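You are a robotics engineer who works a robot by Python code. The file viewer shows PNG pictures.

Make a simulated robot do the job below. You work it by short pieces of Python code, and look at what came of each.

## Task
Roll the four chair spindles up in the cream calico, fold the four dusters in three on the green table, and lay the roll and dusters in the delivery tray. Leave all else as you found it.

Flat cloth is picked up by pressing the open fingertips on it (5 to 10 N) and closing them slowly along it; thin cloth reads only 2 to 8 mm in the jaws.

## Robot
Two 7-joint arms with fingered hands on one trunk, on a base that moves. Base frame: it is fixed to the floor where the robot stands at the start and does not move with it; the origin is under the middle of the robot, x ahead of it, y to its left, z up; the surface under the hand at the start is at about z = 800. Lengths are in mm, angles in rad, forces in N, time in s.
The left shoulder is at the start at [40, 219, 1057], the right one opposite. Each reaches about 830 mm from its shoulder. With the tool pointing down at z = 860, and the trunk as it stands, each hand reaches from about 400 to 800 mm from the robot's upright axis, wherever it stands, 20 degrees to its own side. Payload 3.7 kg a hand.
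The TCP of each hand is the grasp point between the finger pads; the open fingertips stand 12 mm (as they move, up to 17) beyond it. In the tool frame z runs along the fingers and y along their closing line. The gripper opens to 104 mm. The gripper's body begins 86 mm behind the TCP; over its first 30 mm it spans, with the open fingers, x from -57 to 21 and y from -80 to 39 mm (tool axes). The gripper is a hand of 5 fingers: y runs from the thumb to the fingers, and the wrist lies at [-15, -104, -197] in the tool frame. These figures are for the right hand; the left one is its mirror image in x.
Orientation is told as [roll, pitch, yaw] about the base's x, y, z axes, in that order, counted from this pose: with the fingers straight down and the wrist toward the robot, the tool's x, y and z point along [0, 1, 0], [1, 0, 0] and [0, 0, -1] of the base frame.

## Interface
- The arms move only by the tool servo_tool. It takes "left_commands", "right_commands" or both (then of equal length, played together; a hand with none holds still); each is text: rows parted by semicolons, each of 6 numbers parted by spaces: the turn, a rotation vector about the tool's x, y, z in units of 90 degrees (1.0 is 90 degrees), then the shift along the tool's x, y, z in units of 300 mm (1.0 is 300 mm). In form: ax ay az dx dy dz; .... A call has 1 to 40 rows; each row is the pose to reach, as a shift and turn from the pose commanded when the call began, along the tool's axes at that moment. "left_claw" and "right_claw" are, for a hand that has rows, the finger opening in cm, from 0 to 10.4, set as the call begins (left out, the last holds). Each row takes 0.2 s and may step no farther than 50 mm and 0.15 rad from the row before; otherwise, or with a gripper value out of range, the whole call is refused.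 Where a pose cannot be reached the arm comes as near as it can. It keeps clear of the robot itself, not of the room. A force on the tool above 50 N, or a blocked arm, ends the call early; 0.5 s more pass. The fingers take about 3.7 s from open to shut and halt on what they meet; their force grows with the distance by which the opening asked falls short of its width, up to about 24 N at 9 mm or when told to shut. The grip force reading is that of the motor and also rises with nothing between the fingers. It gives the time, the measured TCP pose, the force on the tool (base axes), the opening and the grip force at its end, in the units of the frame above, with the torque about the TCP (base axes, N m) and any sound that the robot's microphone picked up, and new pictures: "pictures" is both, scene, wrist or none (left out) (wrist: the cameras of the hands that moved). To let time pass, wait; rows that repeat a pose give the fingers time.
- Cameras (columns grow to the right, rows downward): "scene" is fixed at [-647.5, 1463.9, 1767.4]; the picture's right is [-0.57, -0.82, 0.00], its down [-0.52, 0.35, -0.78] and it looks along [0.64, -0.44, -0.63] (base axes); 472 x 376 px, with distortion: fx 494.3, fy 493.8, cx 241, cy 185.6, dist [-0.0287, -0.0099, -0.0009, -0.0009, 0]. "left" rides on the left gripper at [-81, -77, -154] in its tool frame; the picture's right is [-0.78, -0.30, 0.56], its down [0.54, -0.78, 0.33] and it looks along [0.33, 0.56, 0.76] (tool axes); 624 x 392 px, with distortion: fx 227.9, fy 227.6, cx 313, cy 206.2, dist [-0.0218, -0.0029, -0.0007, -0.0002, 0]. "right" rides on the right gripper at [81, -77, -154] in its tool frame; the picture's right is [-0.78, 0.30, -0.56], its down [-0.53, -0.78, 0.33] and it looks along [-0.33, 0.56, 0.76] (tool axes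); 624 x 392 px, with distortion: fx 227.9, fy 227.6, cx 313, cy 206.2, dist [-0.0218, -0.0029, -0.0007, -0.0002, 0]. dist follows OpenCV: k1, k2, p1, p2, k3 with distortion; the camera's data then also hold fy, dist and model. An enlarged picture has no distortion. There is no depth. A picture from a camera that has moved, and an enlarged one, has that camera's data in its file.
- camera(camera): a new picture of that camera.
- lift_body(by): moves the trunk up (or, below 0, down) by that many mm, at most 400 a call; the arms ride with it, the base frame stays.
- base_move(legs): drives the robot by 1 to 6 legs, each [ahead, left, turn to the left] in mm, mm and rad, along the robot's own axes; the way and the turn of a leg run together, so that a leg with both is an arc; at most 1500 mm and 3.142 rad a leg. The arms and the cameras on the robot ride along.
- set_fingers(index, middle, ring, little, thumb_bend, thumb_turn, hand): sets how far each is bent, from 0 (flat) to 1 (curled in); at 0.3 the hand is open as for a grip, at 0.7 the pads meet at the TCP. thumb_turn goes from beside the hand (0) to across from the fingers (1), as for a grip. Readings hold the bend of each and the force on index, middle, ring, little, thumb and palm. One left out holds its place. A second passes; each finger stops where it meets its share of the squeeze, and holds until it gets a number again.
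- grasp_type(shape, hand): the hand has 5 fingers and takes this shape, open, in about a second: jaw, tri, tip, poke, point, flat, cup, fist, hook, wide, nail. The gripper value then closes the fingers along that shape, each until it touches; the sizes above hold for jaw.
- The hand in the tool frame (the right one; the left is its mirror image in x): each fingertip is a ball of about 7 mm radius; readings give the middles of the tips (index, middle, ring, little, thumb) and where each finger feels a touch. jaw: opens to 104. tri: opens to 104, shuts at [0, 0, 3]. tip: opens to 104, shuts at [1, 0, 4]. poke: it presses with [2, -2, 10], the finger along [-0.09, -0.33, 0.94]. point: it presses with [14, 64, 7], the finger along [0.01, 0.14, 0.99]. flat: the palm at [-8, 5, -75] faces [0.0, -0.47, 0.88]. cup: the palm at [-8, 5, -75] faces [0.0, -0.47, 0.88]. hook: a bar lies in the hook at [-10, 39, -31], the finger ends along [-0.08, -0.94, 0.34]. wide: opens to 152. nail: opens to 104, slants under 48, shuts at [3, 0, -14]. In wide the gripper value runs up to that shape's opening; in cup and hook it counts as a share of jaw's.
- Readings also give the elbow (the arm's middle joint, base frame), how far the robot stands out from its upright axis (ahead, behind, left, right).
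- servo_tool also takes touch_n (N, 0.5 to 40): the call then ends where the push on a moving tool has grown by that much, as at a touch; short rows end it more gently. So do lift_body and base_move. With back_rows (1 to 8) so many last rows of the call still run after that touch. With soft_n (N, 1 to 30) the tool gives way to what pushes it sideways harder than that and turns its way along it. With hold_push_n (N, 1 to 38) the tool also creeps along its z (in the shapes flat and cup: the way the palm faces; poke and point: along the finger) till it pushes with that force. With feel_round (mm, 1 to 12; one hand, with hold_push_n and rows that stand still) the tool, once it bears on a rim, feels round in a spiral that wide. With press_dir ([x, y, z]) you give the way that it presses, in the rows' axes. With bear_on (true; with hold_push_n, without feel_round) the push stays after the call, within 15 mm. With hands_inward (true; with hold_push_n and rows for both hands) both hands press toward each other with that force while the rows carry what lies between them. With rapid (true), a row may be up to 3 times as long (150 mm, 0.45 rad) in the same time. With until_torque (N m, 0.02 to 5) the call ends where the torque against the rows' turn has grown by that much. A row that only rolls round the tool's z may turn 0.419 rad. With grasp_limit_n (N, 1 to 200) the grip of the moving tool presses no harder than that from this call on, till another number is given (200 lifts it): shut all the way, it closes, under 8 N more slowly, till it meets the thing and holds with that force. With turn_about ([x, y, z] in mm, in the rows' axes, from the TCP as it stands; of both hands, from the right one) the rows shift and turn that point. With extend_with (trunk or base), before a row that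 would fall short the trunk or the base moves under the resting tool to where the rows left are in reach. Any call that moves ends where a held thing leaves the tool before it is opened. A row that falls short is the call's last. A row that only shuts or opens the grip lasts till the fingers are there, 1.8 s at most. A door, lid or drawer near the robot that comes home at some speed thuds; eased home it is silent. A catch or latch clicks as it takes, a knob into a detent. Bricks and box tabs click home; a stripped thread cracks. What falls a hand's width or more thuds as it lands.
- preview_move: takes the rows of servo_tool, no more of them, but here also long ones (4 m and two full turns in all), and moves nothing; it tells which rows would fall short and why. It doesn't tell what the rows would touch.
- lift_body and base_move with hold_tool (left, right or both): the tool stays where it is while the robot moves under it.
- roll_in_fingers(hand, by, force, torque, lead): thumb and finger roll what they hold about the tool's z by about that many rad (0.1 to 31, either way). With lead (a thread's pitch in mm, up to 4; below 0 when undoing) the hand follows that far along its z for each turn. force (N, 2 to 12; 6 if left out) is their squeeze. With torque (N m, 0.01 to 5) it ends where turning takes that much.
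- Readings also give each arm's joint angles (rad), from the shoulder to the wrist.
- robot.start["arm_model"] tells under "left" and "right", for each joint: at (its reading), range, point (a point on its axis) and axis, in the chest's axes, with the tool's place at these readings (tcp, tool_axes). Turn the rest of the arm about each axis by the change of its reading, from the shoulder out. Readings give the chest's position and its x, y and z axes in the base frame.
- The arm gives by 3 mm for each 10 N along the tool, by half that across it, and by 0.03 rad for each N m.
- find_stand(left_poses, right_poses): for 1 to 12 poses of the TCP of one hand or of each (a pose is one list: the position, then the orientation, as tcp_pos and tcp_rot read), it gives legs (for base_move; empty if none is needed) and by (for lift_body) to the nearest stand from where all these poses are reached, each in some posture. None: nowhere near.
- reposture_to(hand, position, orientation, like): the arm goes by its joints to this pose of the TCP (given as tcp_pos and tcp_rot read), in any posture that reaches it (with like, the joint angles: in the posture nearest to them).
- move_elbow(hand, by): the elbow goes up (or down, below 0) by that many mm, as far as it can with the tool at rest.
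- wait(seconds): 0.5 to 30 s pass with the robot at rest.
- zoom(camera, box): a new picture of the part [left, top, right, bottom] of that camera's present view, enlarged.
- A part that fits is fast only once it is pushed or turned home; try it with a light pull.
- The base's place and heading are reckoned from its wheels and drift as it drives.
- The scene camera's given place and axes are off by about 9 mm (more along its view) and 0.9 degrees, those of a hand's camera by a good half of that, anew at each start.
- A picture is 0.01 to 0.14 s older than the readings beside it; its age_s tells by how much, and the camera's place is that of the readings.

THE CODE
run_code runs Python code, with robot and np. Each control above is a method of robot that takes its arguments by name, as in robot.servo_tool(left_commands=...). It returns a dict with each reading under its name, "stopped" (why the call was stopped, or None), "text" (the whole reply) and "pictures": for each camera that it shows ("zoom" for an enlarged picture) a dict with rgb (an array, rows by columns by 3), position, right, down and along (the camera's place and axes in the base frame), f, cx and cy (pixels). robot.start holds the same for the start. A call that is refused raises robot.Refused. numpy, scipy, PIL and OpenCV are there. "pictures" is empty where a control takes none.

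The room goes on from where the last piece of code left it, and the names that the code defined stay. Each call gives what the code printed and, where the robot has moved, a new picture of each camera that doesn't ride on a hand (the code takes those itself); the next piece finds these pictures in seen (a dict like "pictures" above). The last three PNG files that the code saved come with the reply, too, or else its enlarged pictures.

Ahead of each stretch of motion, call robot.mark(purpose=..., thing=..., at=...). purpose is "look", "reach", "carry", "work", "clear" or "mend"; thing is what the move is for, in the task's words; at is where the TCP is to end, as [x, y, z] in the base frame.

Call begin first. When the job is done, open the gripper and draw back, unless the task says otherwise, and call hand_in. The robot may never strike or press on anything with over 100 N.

Request:
begin()

```text
The code runs in /workdir/runs/start0.
t: 0.0
left_tcp_pos: [157.3, 570.5, 949.1]
left_tcp_rot: [-0.005, -0.005, 0.003]
left_force: [0.0, 0.0, 0.0]
left_moment: [0.0, 0.0, 0.0]
left_gripper_width: 103.5
left_gripper_force: 0.1
left_shape: jaw
left_bend: [0.3, 0.3, 0.3, 0.3, 0.3, 0.97]
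left_finger forces: [0.0, 0.0, 0.1, 0.0, 0.0, 0.1]
left_fingertips: [[-5.8, 57.8, 3.4], [11.0, 59.3, 4.6], [27.9, 60.3, -0.6], [42.9, 56.8, -18.7], [0.2, -58.3, 1.9]]
left_joint angles: [-0.874, 0.843, 1.777, 1.951, 1.634, -1.805, -0.34]
left_elbow: [-112.9, 469.0, 934.1]
right_tcp_pos: [424.4, 17.1, 1005.4]
right_tcp_rot: [0.002, 0.007, -0.005]
right_force: [0.0, 0.0, 0.0]
right_moment: [0.0, 0.0, 0.0]
right_gripper_width: 103.7
right_gripper_force: 0.1
right_shape: jaw
right_bend: [0.3, 0.3, 0.3, 0.3, 0.3, 0.97]
right_finger forces: [0.1, 0.0, 0.0, 0.0, 0.0, 0.0]
right_fingertips: [[5.9, 58.5, 2.4], [-11.1, 59.2, 3.9], [-27.8, 59.2, 0.8], [-43.6, 57.5, -18.2], [0.9, -58.7, 1.9]]
right_joint angles: [2.026, 0.3, -1.546, 1.909, -1.745, 1.602, -1.529]
right_elbow: [316.9, -294.0, 1194.1]
trunk travel left (down, up): [-294.0, 177.0]
robot x, y, heading: [3.9, -2.6, 0.004]
stands out: [500.0, 400.0, 630.0, 340.0]
chest position: [-0.5, 2.4, 1056.5]
chest axes: [[1.0, 0.0, 0.0004], [0.0, 1.0, -0.0021], [-0.0004, 0.0021, 1.0]]
at 0 s; pictures: scene
```

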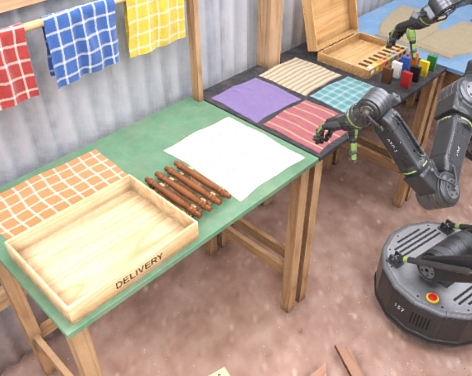

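```python
from PIL import Image
import cv2, json
print(robot.start.keys())
print(robot.start['arm_model'])
p=robot.start['pictures']['scene']
print({k:v for k,v in p.items() if k!='rgb'})
Image.fromarray(p['rgb']).resize((1416,1128),Image.LANCZOS).save('s0.png')
z1=robot.zoom(camera='scene',box=[130,40,390,240])
print({k:v for k,v in z1['pictures']['zoom'].items() if k!='rgb'}, z1['pictures']['zoom']['rgb'].shape)
Image.fromarray(z1['pictures']['zoom']['rgb']).save('z1.png')
z2=robot.zoom(camera='scene',box=[0,130,260,340])
Image.fromarray(z2['pictures']['zoom']['rgb']).save('z2.png')
```

```text
dict_keys(['stopped', 'text', 't', 'left_tcp_pos', 'left_tcp_rot', 'left_force', 'left_moment', 'left_gripper_width', 'left_gripper_force', 'left_shape', 'left_bend', 'left_finger forces', 'left_fingertips', 'left_joint angles', 'left_elbow', 'right_tcp_pos', 'right_tcp_rot', 'right_force', 'right_moment', 'right_gripper_width', 'right_gripper_force', 'right_shape', 'right_bend', 'right_finger forces', 'right_fingertips', 'right_joint angles', 'right_elbow', 'trunk travel left (down, up)', 'robot x, y, heading', 'stands out', 'chest position', 'chest axes', 'pictures', 'arm_model'])
{'left': {'at': [-0.87441, 0.84247, 1.77692, 1.95058, 1.63276, -1.80484, -0.34016], 'range': [[-1.15192, 2.96706], [-0.40143, 2.56563], [-2.56563, 2.56563], [0.03491, 2.51327], [-2.86234, 2.86234], [-2.00713, 2.00713], [-3.00197, 3.00197]], 'point': [[40.4, 148.4, 0.9], [40.4, 216.9, 1.0], [-8.2, 288.0, -39.4], [-113.0, 466.9, -121.3], [-64.2, 516.2, -55.2], [52.8, 581.3, 92.1], [86.2, 581.4, 48.3]], 'axis': [[0.0, -1.0, -0.0021], [0.6412, 0.0016, -0.7674], [0.5108, -0.7472, 0.4252], [0.7449, 0.1376, -0.6529], [-0.5881, -0.3269, -0.7398], [0.2685, -0.9417, 0.2027], [-0.6058, -0.0015, 0.7956]], 'slides':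 [False, False, False, False, False, False, False], 'tcp': [158.3, 566.5, -104.6], 'tool_axes': [[-0.0032, 1.0, -0.0006], [1.0, 0.0032, 0.005], [0.005, -0.0006, -1.0]]}, 'right': {'at': [2.02703, 0.29967, -1.54549, 1.90922, -1.74481, 1.60151, -1.52961], 'range': [[-1.15192, 2.96706], [-0.40143, 2.56563], [-2.56563, 2.56563], [0.03491, 2.51327], [-2.86234, 2.86234], [-2.00713, 2.00713], [-3.00197, 3.00197]], 'point': [[40.4, -152.9, 0.2], [40.4, -221.4, 0.1], [122.0, -249.6, 40.1], [317.6, -296.2, 136.4], [331.2, -201.9, 145.9], [322.2, -3.0, 147.2], [354.9, -2.9, 103.0]], 'axis': [[0.0, -1.0, -0.0021], [0.4402, 0.0019, -0.8979], [0.8579, -0.2961, 0.4199], [-0.4467, -0.026, 0.8943], [-0.0454, 0.9989, 0.0064], [-0.8027, -0.0327, -0.5955], [0.5958, 0.0015, -0.8031]], 'slides': [False, False, False, False, False, False, False], 'tcp': [425.2, 12.7, -50.7], 'tool_axes': [[0.0059, 1.0, 0.0063], [1.0, -0.0058, -0.0075], [-0.0075, 0.0063, -1.0]]}}
{'position': array([-647.5, 1463.9, 1767.4]), 'right': array([-0.5661, -0.8244,  0.    ]), 'down': array([-0.516 ,  0.3544, -0.7798]), 'along': array([ 0.6429, -0.4414, -0.626 ]), 'f': 494.3, 'cx': 241.0, 'cy': 185.6, 'fy': 493.8, 'dist': array([-0.0287, -0.0099, -0.0009, -0.0009,  0.    ]), 'model': 'radial', 'age_s': 0.104}
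{'position': array([-647.5, 1463.9, 1767.4]), 'right': array([-0.5661, -0.8244,  0.    ]), 'down': array([-0.516 ,  0.3544, -0.7798]), 'along': array([ 0.6429, -0.4414, -0.626 ]), 'f': 893.4, 'cx': 201.0, 'cy': 271.1, 'age_s': 0.104} (376, 472, 3)
at 0 s; pictures: s0.png, z1.png, z2.png
```

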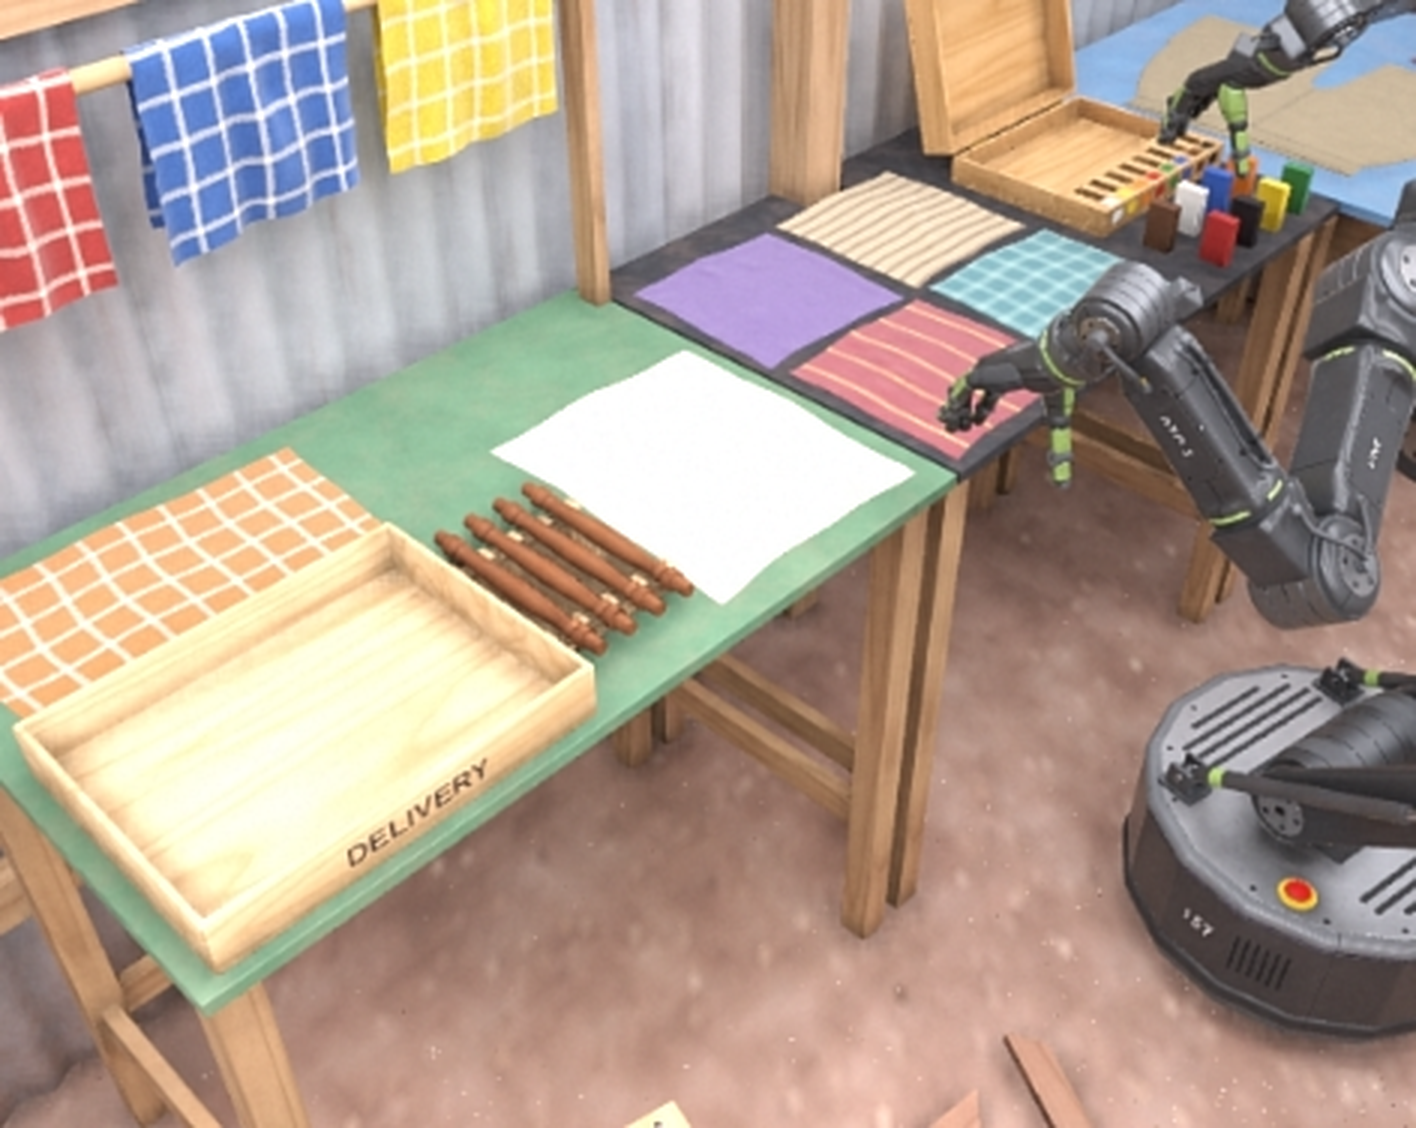

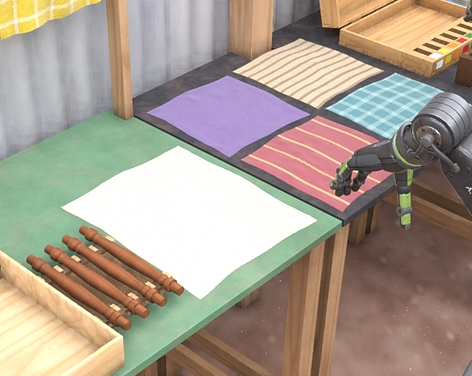

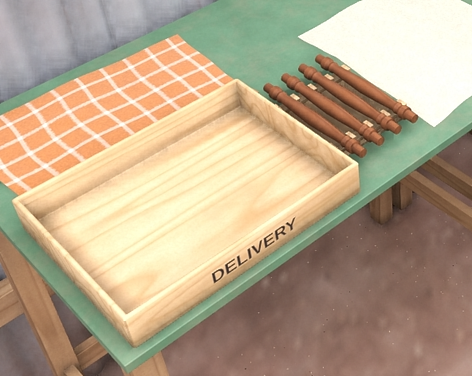

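```python
def ray(p,u,v):
    if 'dist' in p:
        K=np.array([[p['f'],0,p['cx']],[0,p.get('fy',p['f']),p['cy']],[0,0,1.]])
        q=cv2.undistortPoints(np.array([[[u,v]]],float),K,np.array(p['dist'],float))[0,0]
    else:
        q=np.array([(u-p['cx'])/p['f'],(v-p['cy'])/p['f']])
    d=np.array(p['along'])+q[0]*np.array(p['right'])+q[1]*np.array(p['down'])
    return np.array(p['position'],float),d/np.linalg.norm(d)
def hit(p,u,v,z):
    o,d=ray(p,u,v); return o+d*(z-o[2])/d[2]
def proj(p,P):
    P=np.atleast_2d(np.array(P,float))-np.array(p['position'])
    x=P@np.array(p['right']);y=P@np.array(p['down']);z=P@np.array(p['along'])
    x=x/z;y=y/z
    if 'dist' in p:
        k1,k2,p1,p2,k3=p['dist'];r2=x*x+y*y;s=1+k1*r2+k2*r2*r2+k3*r2**3
        x,y=x*s+2*p1*x*y+p2*(r2+2*x*x),y*s+p1*(r2+2*y*y)+2*p2*x*y
    return np.stack([p['cx']+p['f']*x,p['cy']+p.get('fy',p['f'])*y],-1)
S0=robot.start['pictures']['scene']
for n,(u,v) in dict(g_fr=(958,478),g_fl=(205,1005),g_br=(590,290),cal1=(685,350),cal2=(915,472),cal3=(724,602),cal4=(492,452),
   pur1=(765,233),pur2=(902,298),pur3=(772,368),pur4=(635,294),red1=(918,299),red3=(955,459),red4=(790,372),be1=(888,172),be2=(1025,227),be3=(918,287),be4=(778,226),te1=(1040,229),te4=(928,288),te3=(1035,338),
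   trayFL=(220,970),trayFR=(596,712),or1=(288,447),dk_fr=(1338,203)).items():
    print(n,hit(S0,u/3,v/3,800).round())
z=robot.zoom(camera='scene',box=[135,150,240,230])['pictures']['zoom'];Zsp=z
Image.fromarray(z['rgb']).resize((944,752),Image.LANCZOS).save('z1.png')
L=robot.camera(camera='left')['pictures']['left'];R=robot.camera(camera='right')['pictures']['right']
Image.fromarray(L['rgb']).resize((1248,784),Image.LANCZOS).save('l.png')
Image.fromarray(R['rgb']).resize((1248,784),Image.LANCZOS).save('r.png')
L0,R0=L,R
```

```text
g_fr [313. 486. 800.]
g_fl [ 119. 1415.  800.]
g_br [920. 604. 800.]
cal1 [717. 585. 800.]
cal2 [349. 518. 800.]
cal3 [286. 822. 800.]
cal4 [653. 891. 800.]
pur1 [924. 312. 800.]
pur2 [666. 272. 800.]
pur3 [620. 520. 800.]
pur4 [876. 560. 800.]
red1 [652. 257. 800.]
red3 [343. 464. 800.]
red4 [600. 507. 800.]
be1 [985.  33. 800.]
be2 [727. -11. 800.]
be3 [677. 235. 800.]
be4 [931. 283. 800.]
te1 [711. -24. 800.]
te4 [667. 226. 800.]
te3 [489. 199. 800.]
trayFL [ 144. 1394.  800.]
trayFR [ 224. 1008.  800.]
or1 [ 796. 1080.  800.]
dk_fr [ 522. -458.  800.]
at 0 s; pictures: z1.png, l.png, r.png
```

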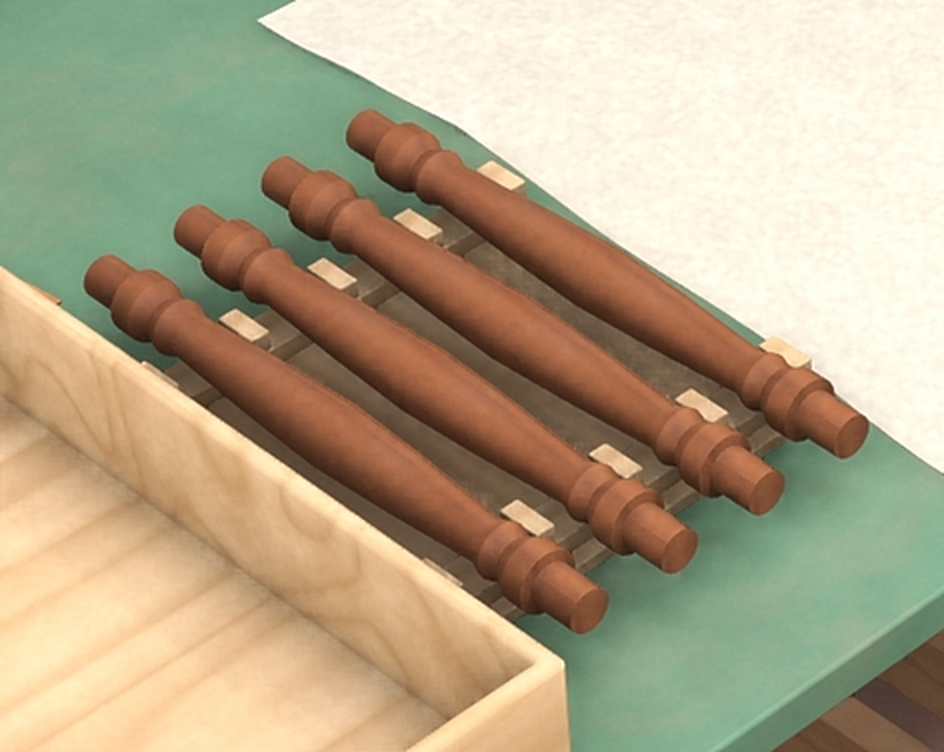

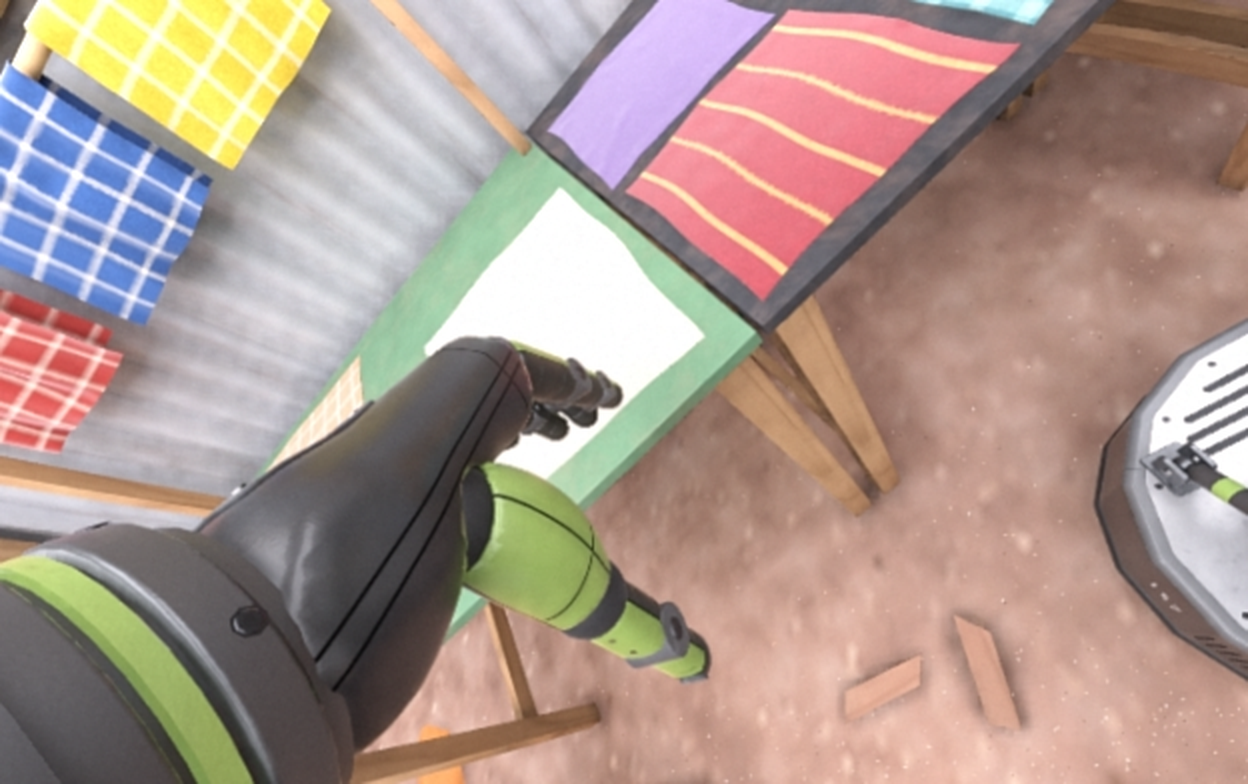

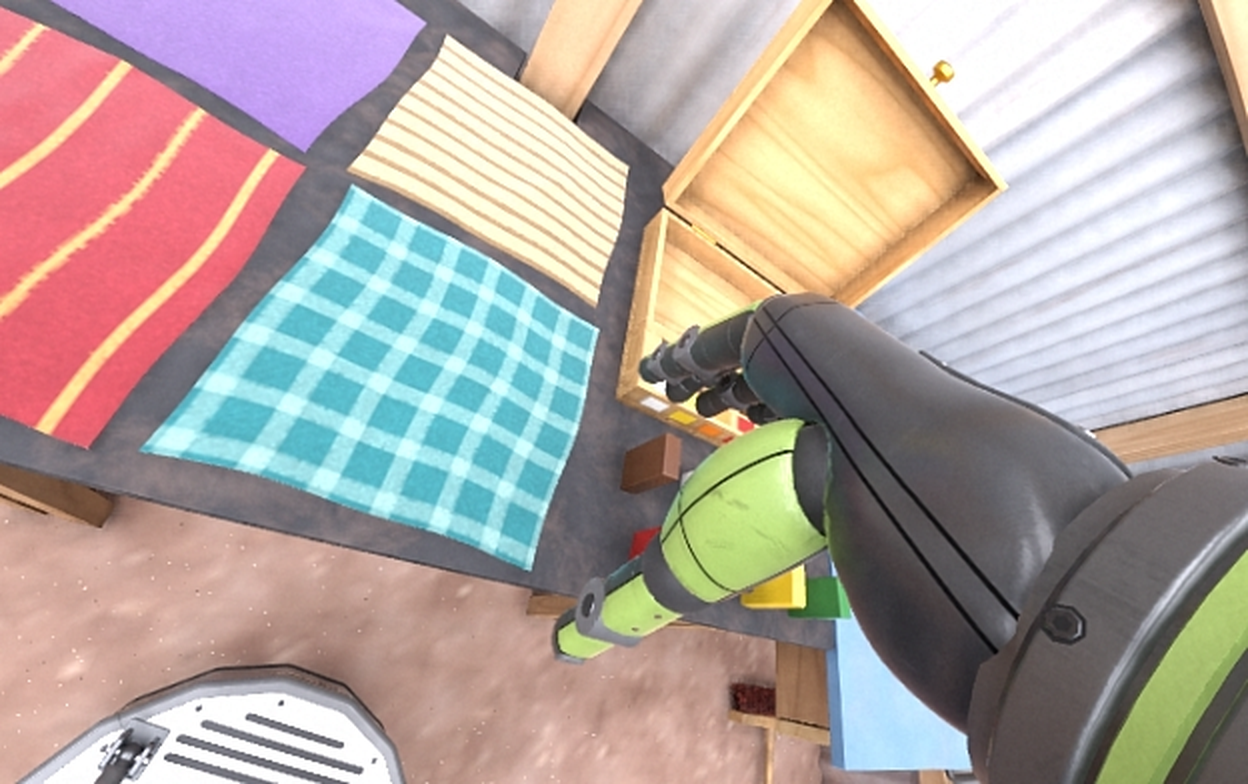

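```python
def zs(cam,box,name,sc=2):
    z=robot.zoom(camera=cam,box=box)['pictures']['zoom']
    h,w=z['rgb'].shape[:2]
    Image.fromarray(z['rgb']).resize((int(w*sc),int(h*sc)),Image.LANCZOS).save(name)
    return z
Za=zs('scene',[0,0,200,160],'a.png')
Zb=zs('scene',[200,40,380,170],'b.png')
Zc=zs('left',[0,0,320,260],'c.png')
```

```text
at 0 s; pictures: a.png, b.png, c.png
```

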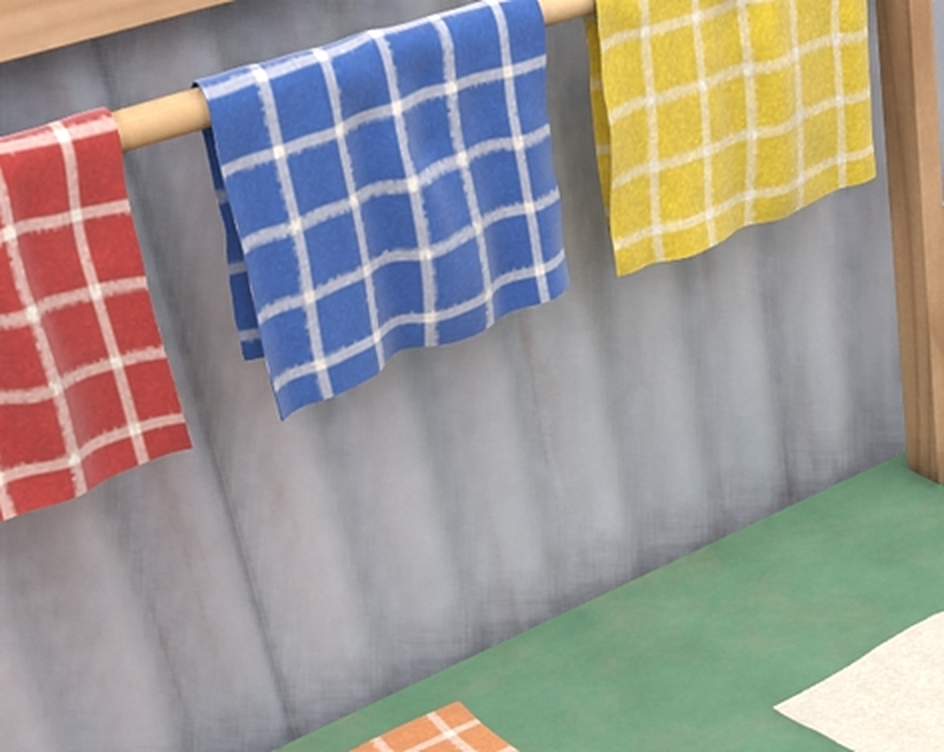

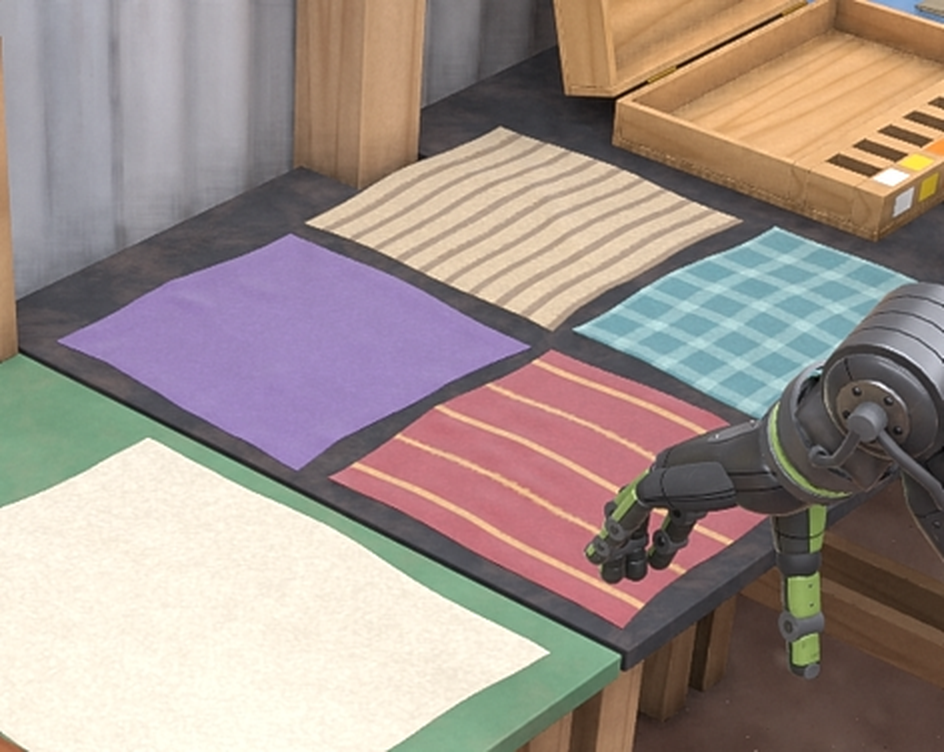

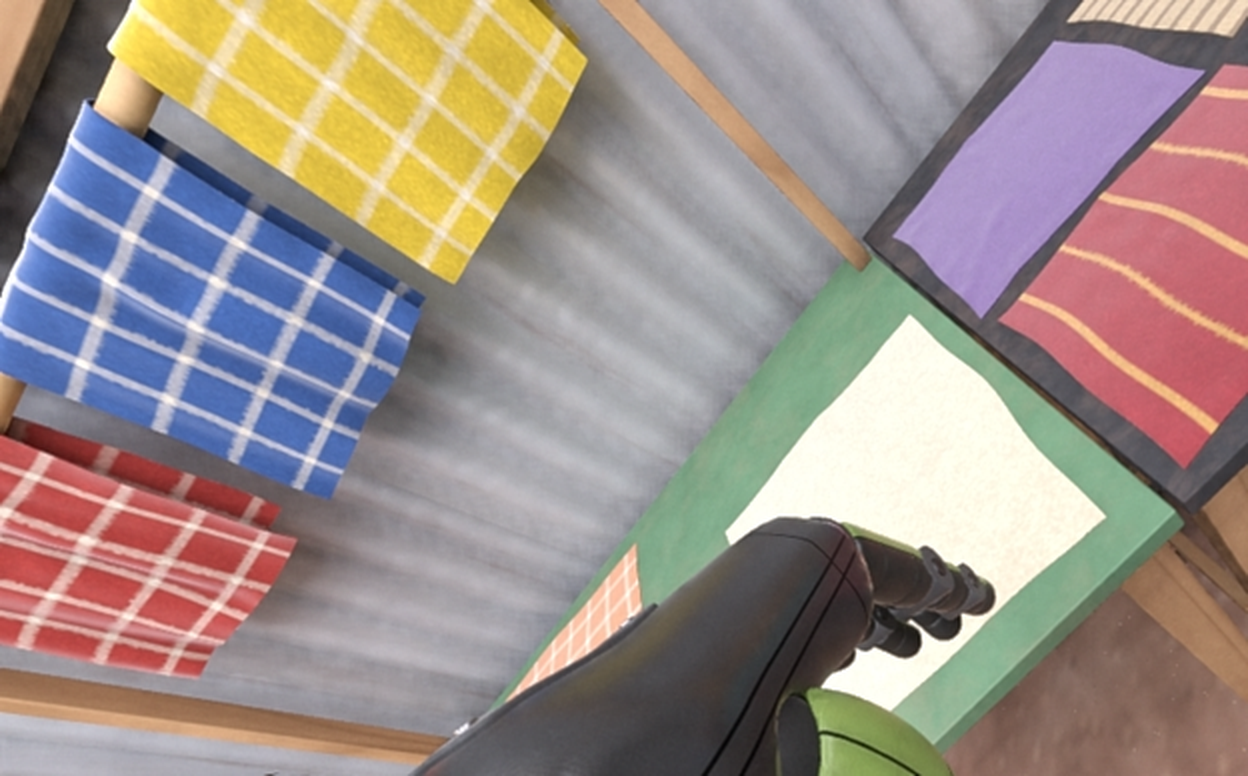

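```python
Zd=zs('scene',[290,0,472,110],'a.png')
Ze=zs('scene',[180,300,380,376],'b.png')
Zf=zs('scene',[0,130,140,250],'c.png')
```

```text
at 0 s; pictures: a.png, b.png, c.png
```

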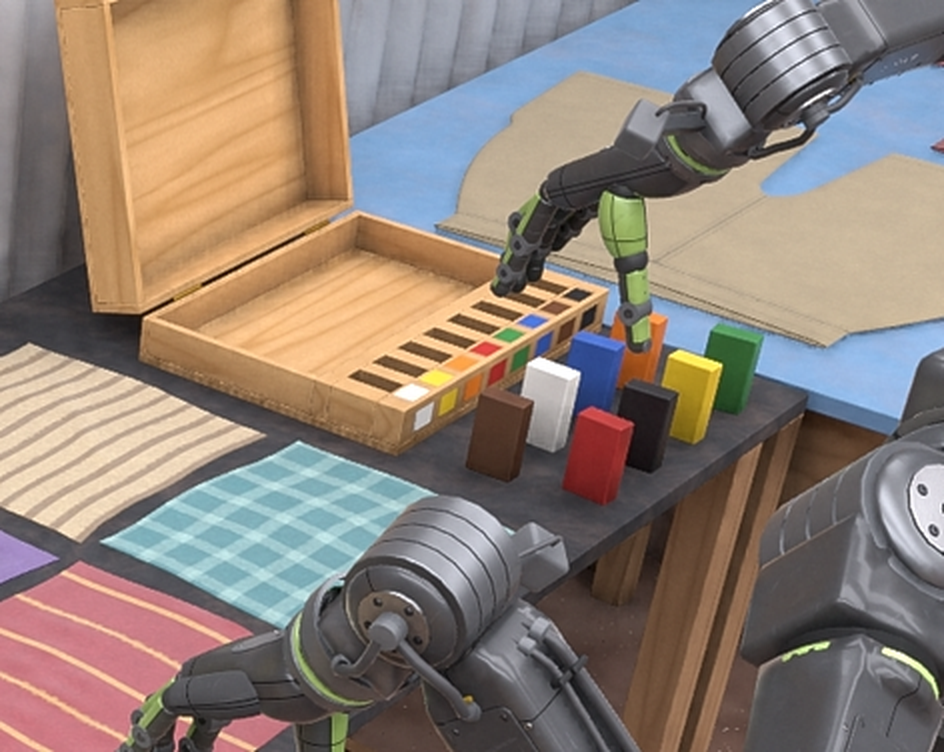

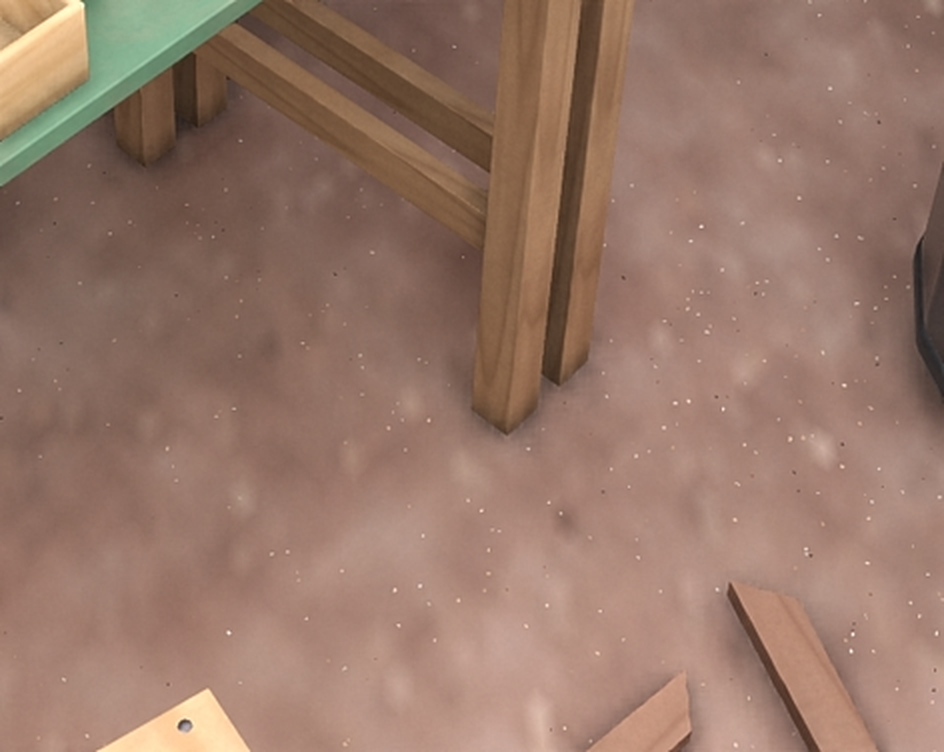

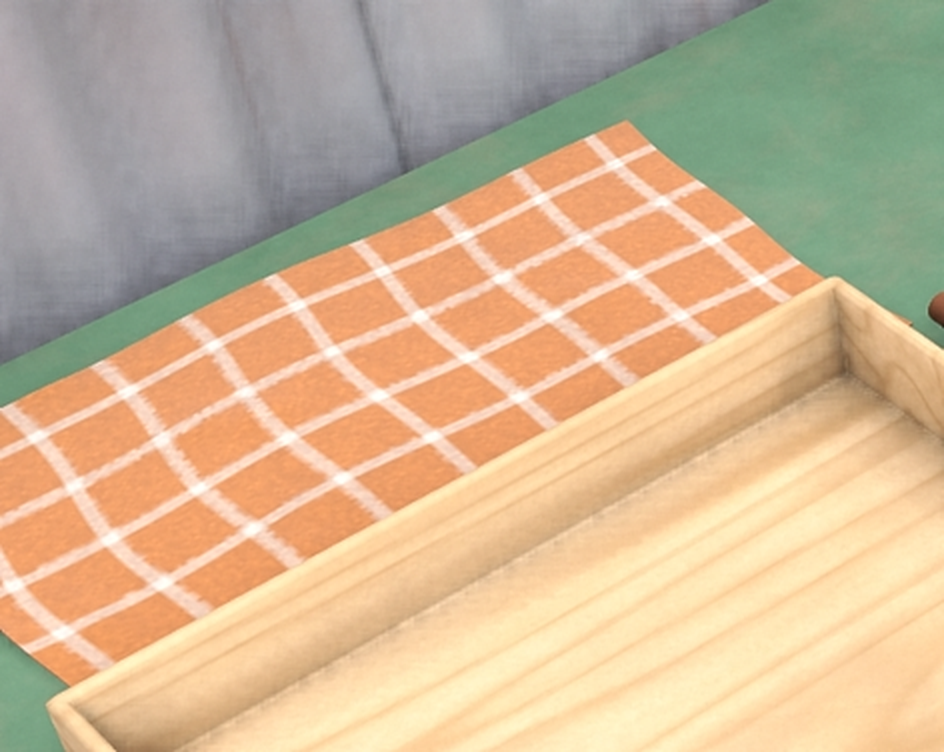

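```python
def tri(*obs):
    A=np.zeros((3,3));b=np.zeros(3);rs=[]
    for p,u,v in obs:
        o,d=ray(p,u,v);M=np.eye(3)-np.outer(d,d);A+=M;b+=M@o;rs.append((o,M))
    X=np.linalg.solve(A,b)
    return X,[round(float(np.linalg.norm(M@(X-o))),1) for o,M in rs]
def T2(a,b): 
    X,e=tri((a[0],a[1]/2,a[2]/2),(b[0],b[1]/2,b[2]/2));return X.round(),e
print('cal far right',T2((Zb,149,438),(Zc,912,316)))
print('cal near right',T2((Zb,550,653),(Zc,1106,516)))
print('green corner',T2((Zb,621,653),(Zc,1178,510)))
print('pur',T2((Zb,297,470),(Zc,984,318)),T2((Zb,57,343),(Zc,893,237)),T2((Zb,530,347),(Zc,1204,71)))
print('red',T2((Zb,622,628),(Zc,1184,468)))
print('pur-R',T2((Zb,530,347),(R0,305,152)),'teal',T2((Zb,573,330),(R0,352,185)),T2((Zb,777,227),(R0,599,328)))
print('yel BL',T2((Za,618,276),(Zc,456,283)),'yel BR',T2((Za,876,176),(Zc,587,60)))
print('blue BL',T2((Za,281,421),(Zc,332,498)),'blue BR',T2((Za,569,287),(Zc,420,310)))
print('blue top R',T2((Za,540,0),(Zc,85,103)))
print('red BR',T2((Za,192,447),(Zc,296,540)))
print('or',T2((Zf,628,121),(Zc,636,545)))
print('cal far left',T2((Za,774,707),(Zc,724,532)))
```

```text
cal far right (array([692., 599., 800.]), [14.8, 14.8])
cal near right (array([326., 532., 810.]), [8.0, 8.0])
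green corner (array([298., 496., 812.]), [8.2, 8.2])
pur (array([595., 537., 804.]), [13.0, 13.0]) (array([848., 581., 801.]), [15.0, 15.0]) (array([634., 297., 809.]), [12.0, 12.0])
red (array([317., 480., 815.]), [7.3, 7.3])
pur-R (array([636., 291., 815.]), [5.1, 5.1]) teal (array([635., 250., 818.]), [5.1, 5.1]) (array([662.,  13., 826.]), [5.1, 5.1])
yel BL (array([ 805.,  908., 1069.]), [16.6, 16.6]) yel BR (array([ 848.,  678., 1076.]), [16.3, 16.3])
blue BL (array([ 742., 1169., 1061.]), [17.0, 17.0]) blue BR (array([ 794.,  948., 1078.]), [14.6, 14.6])
blue top R (array([ 798.,  938., 1269.]), [15.6, 15.6])
red BR (array([ 726., 1228., 1067.]), [17.6, 17.6])
or (array([ 769., 1087.,  796.]), [17.3, 17.3])
cal far left (array([631., 899., 801.]), [14.1, 14.1])
at 0 s; pictures: none, as the robot has not moved
```

```python
from scipy.spatial.transform import Rotation as Rot
from scipy.optimize import least_squares
B0=np.array([[0,1,0],[1,0,0],[0,0,-1.]]).T
def Rof(rpy): return Rot.from_euler('xyz',rpy).as_matrix()@B0
def rpyof(R): return Rot.from_matrix(R@B0.T).as_euler('xyz')
st=robot.start
def tips(st,h): return np.array(st[h+'_tcp_pos'])+np.array(st[h+'_fingertips'])@Rof(st[h+'_tcp_rot']).T
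print(tips(st,'left').round(),tips(st,'right').round())
Zt1=zs('scene',[300,105,380,169],'a.png')
Zt2=zs('scene',[370,10,450,74],'b.png')
print(proj(Zt1,tips(st,'left'))*2,proj(Zt2,tips(st,'right'))*2)
print(proj(L0,tips(st,'left'))*2,proj(R0,tips(st,'right'))*2)
```

```text
[[215. 565. 946.]
 [217. 582. 945.]
 [218. 599. 950.]
 [214. 614. 968.]
 [ 99. 571. 947.]] [[ 483.   23. 1003.]
 [ 484.    6. 1001.]
 [ 483.  -11. 1004.]
 [ 482.  -27. 1023.]
 [ 366.   18. 1004.]]
[[307.71061368 460.63990284]
 [253.45593763 483.3033436 ]
 [202.25149586 486.18287741]
 [172.92768089 452.04649647]
 [618.12635783 688.61415349]] [[203.34866989 504.94060604]
 [237.32235361 496.49518436]
 [274.65510862 475.59780507]
 [323.39260108 410.32040144]
 [500.15221365 626.89069851]]
[[605.83317955 388.33820549]
 [580.8129505  405.56041401]
 [548.92612897 418.56684743]
 [502.23329287 428.67949598]
 [681.24945599 647.2740843 ]] [[650.11113108 385.9687288 ]
 [674.59940895 404.93610784]
 [702.98340429 420.63987828]
 [752.62318667 428.12368153]
 [571.026893   646.64745759]]
at 0 s; pictures: a.png, b.png
```

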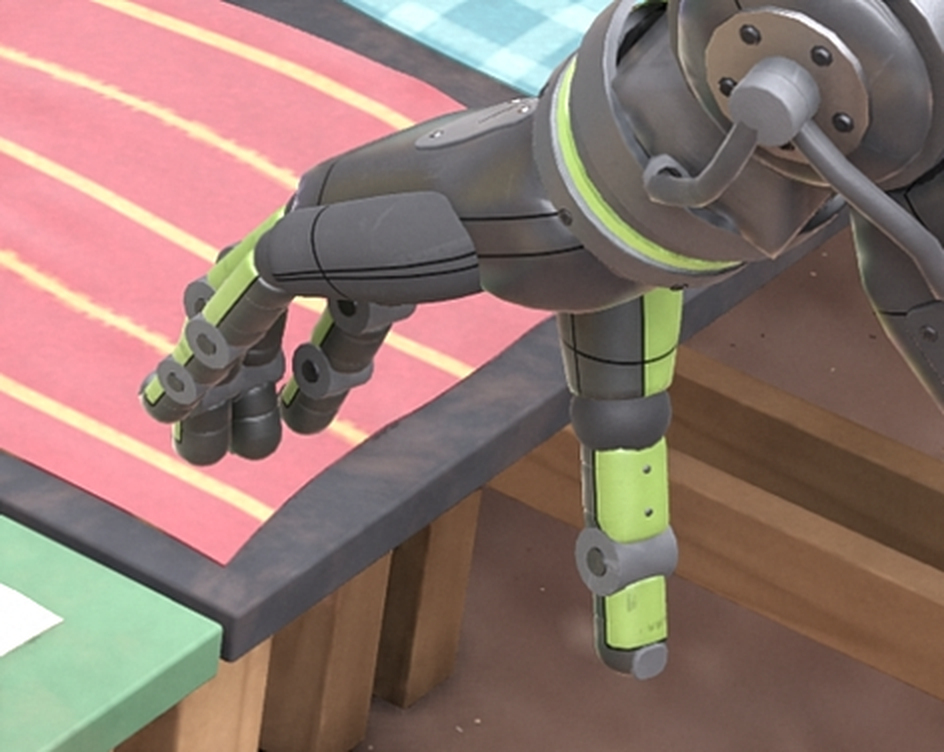

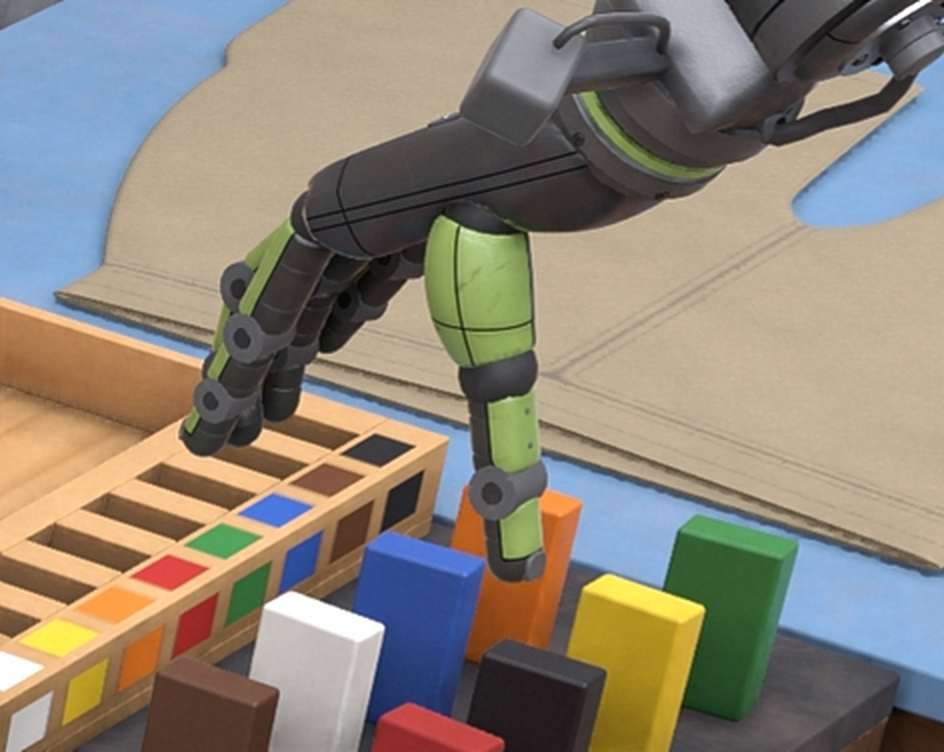

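```python
CORR={'scene':np.zeros(6),'left':np.zeros(6),'right':np.zeros(6)}
def cor(p,cam,c=None):
    c=CORR[cam] if c is None else c
    M=np.stack([p['right'],p['down'],p['along']],1).astype(float)
    U,_,Vt=np.linalg.svd(M);M=U@Vt
    M2=M@Rot.from_rotvec(c[:3]).as_matrix()
    q=dict(p);q['right'],q['down'],q['along']=M2.T;q['position']=np.array(p['position'])+M@c[3:]
    return q
pts={ # name: (plane?, obs)
 'c1':(1,[('scene',Zb,149,438),('left',Zc,912,316)]),
 'c2':(1,[('scene',Zb,550,653),('left',Zc,1106,516)]),
 'c4':(1,[('scene',Za,774,707),('left',Zc,724,532)]),
 'g':(1,[('scene',Zb,621,653),('left',Zc,1180,510)]),
 'p3':(1,[('scene',Zb,297,470),('left',Zc,984,318)]),
 'p4':(1,[('scene',Zb,57,343),('left',Zc,893,237)]),
 'p2':(1,[('scene',Zb,530,347),('left',Zc,1204,71),('right',R0,305,152)]),
 'p1':(1,[('scene',Zb,292,235),('left',Zc,1055,41),('right',R0,427,23)]),
 'r3':(1,[('scene',Zb,622,628),('left',Zc,1184,468)]),
 'r1':(1,[('scene',Zb,550,349),('right',R0,305,168)]),
 't4':(1,[('scene',Zb,573,330),('right',R0,352,185)]),
 't1':(1,[('scene',Zb,777,227),('right',R0,599,328)]),
 'b1':(1,[('scene',Zb,499,126),('right',R0,629,166)]),
 'b2':(1,[('scene',Zb,743,219),('right',R0,597,306)]),
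 'b3':(1,[('scene',Zb,551,330),('right',R0,347,171)]),
 'b4':(1,[('scene',Zb,305,222),('right',R0,446,34)]),
 'r2':(1,[('left',L0,1020,44),('right',R0,87,448)]),
 't3':(1,[('left',L0,1036,24),('right',R0,140,451)]),
 'o':(1,[('scene',Zf,628,121),('left',Zc,636,545)]),
 'yBL':(0,[('scene',Za,618,276),('left',Zc,456,283)]),
 'yBR':(0,[('scene',Za,876,176),('left',Zc,587,60)]),
 'bBL':(0,[('scene',Za,281,421),('left',Zc,332,498)]),
 'bBR':(0,[('scene',Za,569,287),('left',Zc,420,310)]),
 'rBR':(0,[('scene',Za,192,447),('left',Zc,296,540)]),
}
tl,tr=tips(st,'left'),tips(st,'right')
fixed=[('scene',Zt1,306,410,tl[0]),('scene',Zt1,254,436,tl[1]),('scene',Zt1,201,440,tl[2]),('scene',Zt1,626,650,tl[4]),
 ('scene',Zt2,203,433,tr[0]),('scene',Zt2,240,424,tr[1]),('scene',Zt2,513,560,tr[4]),
 ('left',L0,605,393,tl[0]),('left',L0,688,659,tl[4]),('right',R0,655,368,tr[0]),('right',R0,574,640,tr[4])]
names=list(pts)
X0=np.array([tri(*[(p,u/2,v/2) for c,p,u,v in pts[n][1]])[0] for n in names])
def res(x):
    C={'scene':x[:6],'left':x[6:12],'right':x[12:18]};h=x[18];X=x[19:].reshape(-1,3);r=[]
    for n,P in zip(names,X):
        for c,p,u,v in pts[n][1]:
            r+=list((proj(cor(p,c,C[c]),P)[0]-[u/2,v/2])/1.2)
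        if pts[n][0]: r.append((P[2]-h)/1.5)
    for c,p,u,v,P in fixed:
        q=cor(p,c,C[c]);d=np.linalg.norm(P-q['position'])
        r+=list((proj(q,P)[0]-[u/2,v/2])/q['f']*d/(4 if c=='scene' else 2))
    r+=list(C['scene'][:3]/0.012)+list(C['scene'][3:]/[6,6,10])
    for c in('left','right'): r+=list(C[c][:3]/0.009)+list(C[c][3:]/4)
    return np.array(r)
sol=least_squares(res,np.r_[np.zeros(18),805,X0.ravel()],loss='soft_l1')
x=sol.x;print(sol.cost,x[:18].reshape(3,6).round(4),x[18])
CORR={'scene':x[:6],'left':x[6:12],'right':x[12:18]}
for n,P in zip(names,x[19:].reshape(-1,3)):print(n,P.round())
print(np.round(sol.fun,1))
```

```text
12.259351313712811 [[-9.40000e-03  1.00000e-03  3.20000e-03  9.88900e-01 -2.54660e+00
   1.65336e+01]
 [ 1.49000e-02 -1.09000e-02  1.46000e-02  1.23530e+00  1.30000e-02
   7.96700e-01]
 [ 7.00000e-04  1.40000e-03 -5.00000e-04 -1.63370e+00  5.64740e+00
   4.47470e+00]] 797.6425311803035
c1 [691. 596. 797.]
c2 [332. 531. 798.]
c4 [634. 896. 798.]
g [304. 494. 797.]
p3 [597. 535. 797.]
p4 [845. 577. 797.]
p2 [637. 291. 798.]
p1 [886. 329. 797.]
r3 [325. 477. 798.]
r1 [624. 281. 798.]
t4 [636. 249. 798.]
t1 [672.   2. 798.]
b1 [947.  64. 797.]
b2 [698.  15. 798.]
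b3 [647. 261. 798.]
b4 [896. 310. 798.]
r2 [376. 235. 799.]
t3 [386. 216. 797.]
o [ 771. 1080.  798.]
yBL [ 802.  899. 1068.]
yBR [ 840.  670. 1073.]
bBL [ 742. 1158. 1061.]
bBR [ 790.  939. 1077.]
rBR [ 728. 1217. 1068.]
[ 0.3  0.1 -0.8 -0.3 -0.3 -0.1 -0.4  0.2  0.3 -0.1 -0.2 -0.1  0.6  0.2
  0.3  0.8  0.2 -0.8 -0.3 -0.3  0.2  0.1 -0.4 -0.2 -0.2  0.1 -0.4 -0.1
  0.4 -0.1 -0.4 -0.1  0.5 -0.2 -0.2 -0.1 -0.1 -0.  -0.5  0.1  0.  -0.3
  0.1 -0.2 -0.6 -0.1  0.6  0.2  0.3  0.1  0.4  0.2 -0.3  0.1 -0.3  0.3
  0.1  0.4  0.4 -0.3 -0.   0.   0.4  0.1  0.3 -0.   0.  -0.6 -0.2 -0.1
  0.1  0.1  0.1  0.1  0.1  0.   0.  -0.1 -0.  -0.   0.3  0.2 -0.1  0.1
  0.2  0.7  0.2 -0.1  0.6 -0.2 -0.3 -0.1  0.2 -0.2  0.  -0.  -0.1  0.
 -0.1 -0.   0.2 -0.1 -0.2 -0.1  0.4 -0.1 -0.3 -0.   0.1 -0.1 -0.1  0.1
 -0.9  0.3  1.  -0.   0.4 -0.2 -0.5  0.2 -0.2 -0.  -0.3  0.1 -0.4 -0.2
 -0.7  0.5  0.3  0.3  0.3 -0.3 -0.1  0.7  0.6 -0.2 -0.5 -0.4  1.4 -0.1
 -0.5 -0.8  0.1  0.3  0.2 -0.4  1.7  1.7 -1.2  1.6  0.3  0.   0.2  0.1
  0.2 -0.1 -0.4  1.4  1.1]
at 0 s; pictures: none, as the robot has not moved
```

```python
H=798.
def Z(cam,box): return cor(robot.zoom(camera=cam,box=box)['pictures']['zoom'],cam)
Sc=cor(S0,'scene')
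g0=hit(cor(Zb,'scene'),621/2,653/2,H)
Zg=Z('scene',[20,270,120,350]); Image.fromarray(Zg['rgb']).resize((944,752),Image.LANCZOS).save('a.png')
g1=hit(Sc,205/3,1005/3,H);print(g0,g1,np.linalg.norm(g1-g0),np.arctan2(-(g1-g0)[0],(g1-g0)[1]))
TH=np.arctan2(-(g1-g0)[0],(g1-g0)[1])
EA=np.array([np.cos(TH),np.sin(TH),0]);EB=np.array([-np.sin(TH),np.cos(TH),0]);EZ=np.array([0,0,1.])
O=np.array([g0[0],g0[1],H])
RT=np.stack([EA,EB,EZ],1)
def W(a,b=None,h=None):
    v=np.array(a,float) if b is None else np.array([a,b,h],float)
    return O+v@RT.T
def Tb(P): return (np.array(P,float)-O)@RT
def top(ps,a0,a1,b0,b1,h=0,s=1.5,name='top.png',grid=50):
    # picture: up = +a (away from robot), left = +b
    nb=int((b1-b0)*s);na=int((a1-a0)*s)
    bb,aa=np.meshgrid(b1-(np.arange(nb)+.5)/s,a1-(np.arange(na)+.5)/s)
    P=W(np.stack([aa.ravel(),bb.ravel(),np.full(aa.size,h)],1))
    out=np.zeros((na,nb,3),np.uint8)
    for p in (ps if isinstance(ps,list) else [ps]):
        uv=proj(p,P).reshape(na,nb,2).astype(np.float32)
        fr=((P-p['position'])@p['along']).reshape(na,nb)>20
        D=P-p['position'];fr&=(np.hypot(D@p['right'],D@p['down'])<2.0*(D@p['along'])).reshape(na,nb)
        im=cv2.remap(p['rgb'],uv[...,0],uv[...,1],cv2.INTER_CUBIC)
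        hh,ww=p['rgb'].shape[:2]
        m=fr&(uv[...,0]>=0)&(uv[...,0]<=ww-1)&(uv[...,1]>=0)&(uv[...,1]<=hh-1)
        out[m]=im[m]
    raw=out.copy()
    if grid:
        ov=out.copy()
        for a in range(int(np.ceil(a0/grid))*grid,int(a1)+1,grid):
            y=int((a1-a)*s);cv2.line(ov,(0,y),(nb,y),(0,0,0),1)
        for b in range(int(np.ceil(b0/grid))*grid,int(b1)+1,grid):
            x=int((b1-b)*s);cv2.line(ov,(x,0),(x,na),(0,0,0),1)
        out=cv2.addWeighted(ov,.3,out,.7,0)
        for a in range(int(np.ceil(a0/grid))*grid,int(a1)+1,grid):
            cv2.putText(out,str(a),(2,int((a1-a)*s)-2),0,.45,(255,0,255),1,cv2.LINE_AA)
        for b in range(int(np.ceil(b0/grid))*grid,int(b1)+1,grid):
            cv2.putText(out,str(b),(int((b1-b)*s)+2,12),0,.45,(255,0,255),1,cv2.LINE_AA)
    if name: Image.fromarray(out).save(name)
    return raw
def tiles(boxes): return [Z('scene',b) for b in boxes]
ALL=[[0,120,130,224],[0,200,130,304],[20,260,150,364],[100,190,230,294],[100,80,230,184],[190,90,330,202],[130,130,260,234]]
ts=tiles(ALL)
top([Sc]+ts,-50,680,-60,1000,0,1.4,'b.png');
top([Sc]+ts,-50,680,-60,1000,60,1.4,'c.png');
```

```text
[304.68885222 495.0041214  798.        ] [ 114.84768959 1411.00082438  798.        ] 935.4622530561666 0.20435778085939507
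at 0 s; pictures: a.png, b.png, c.png
```

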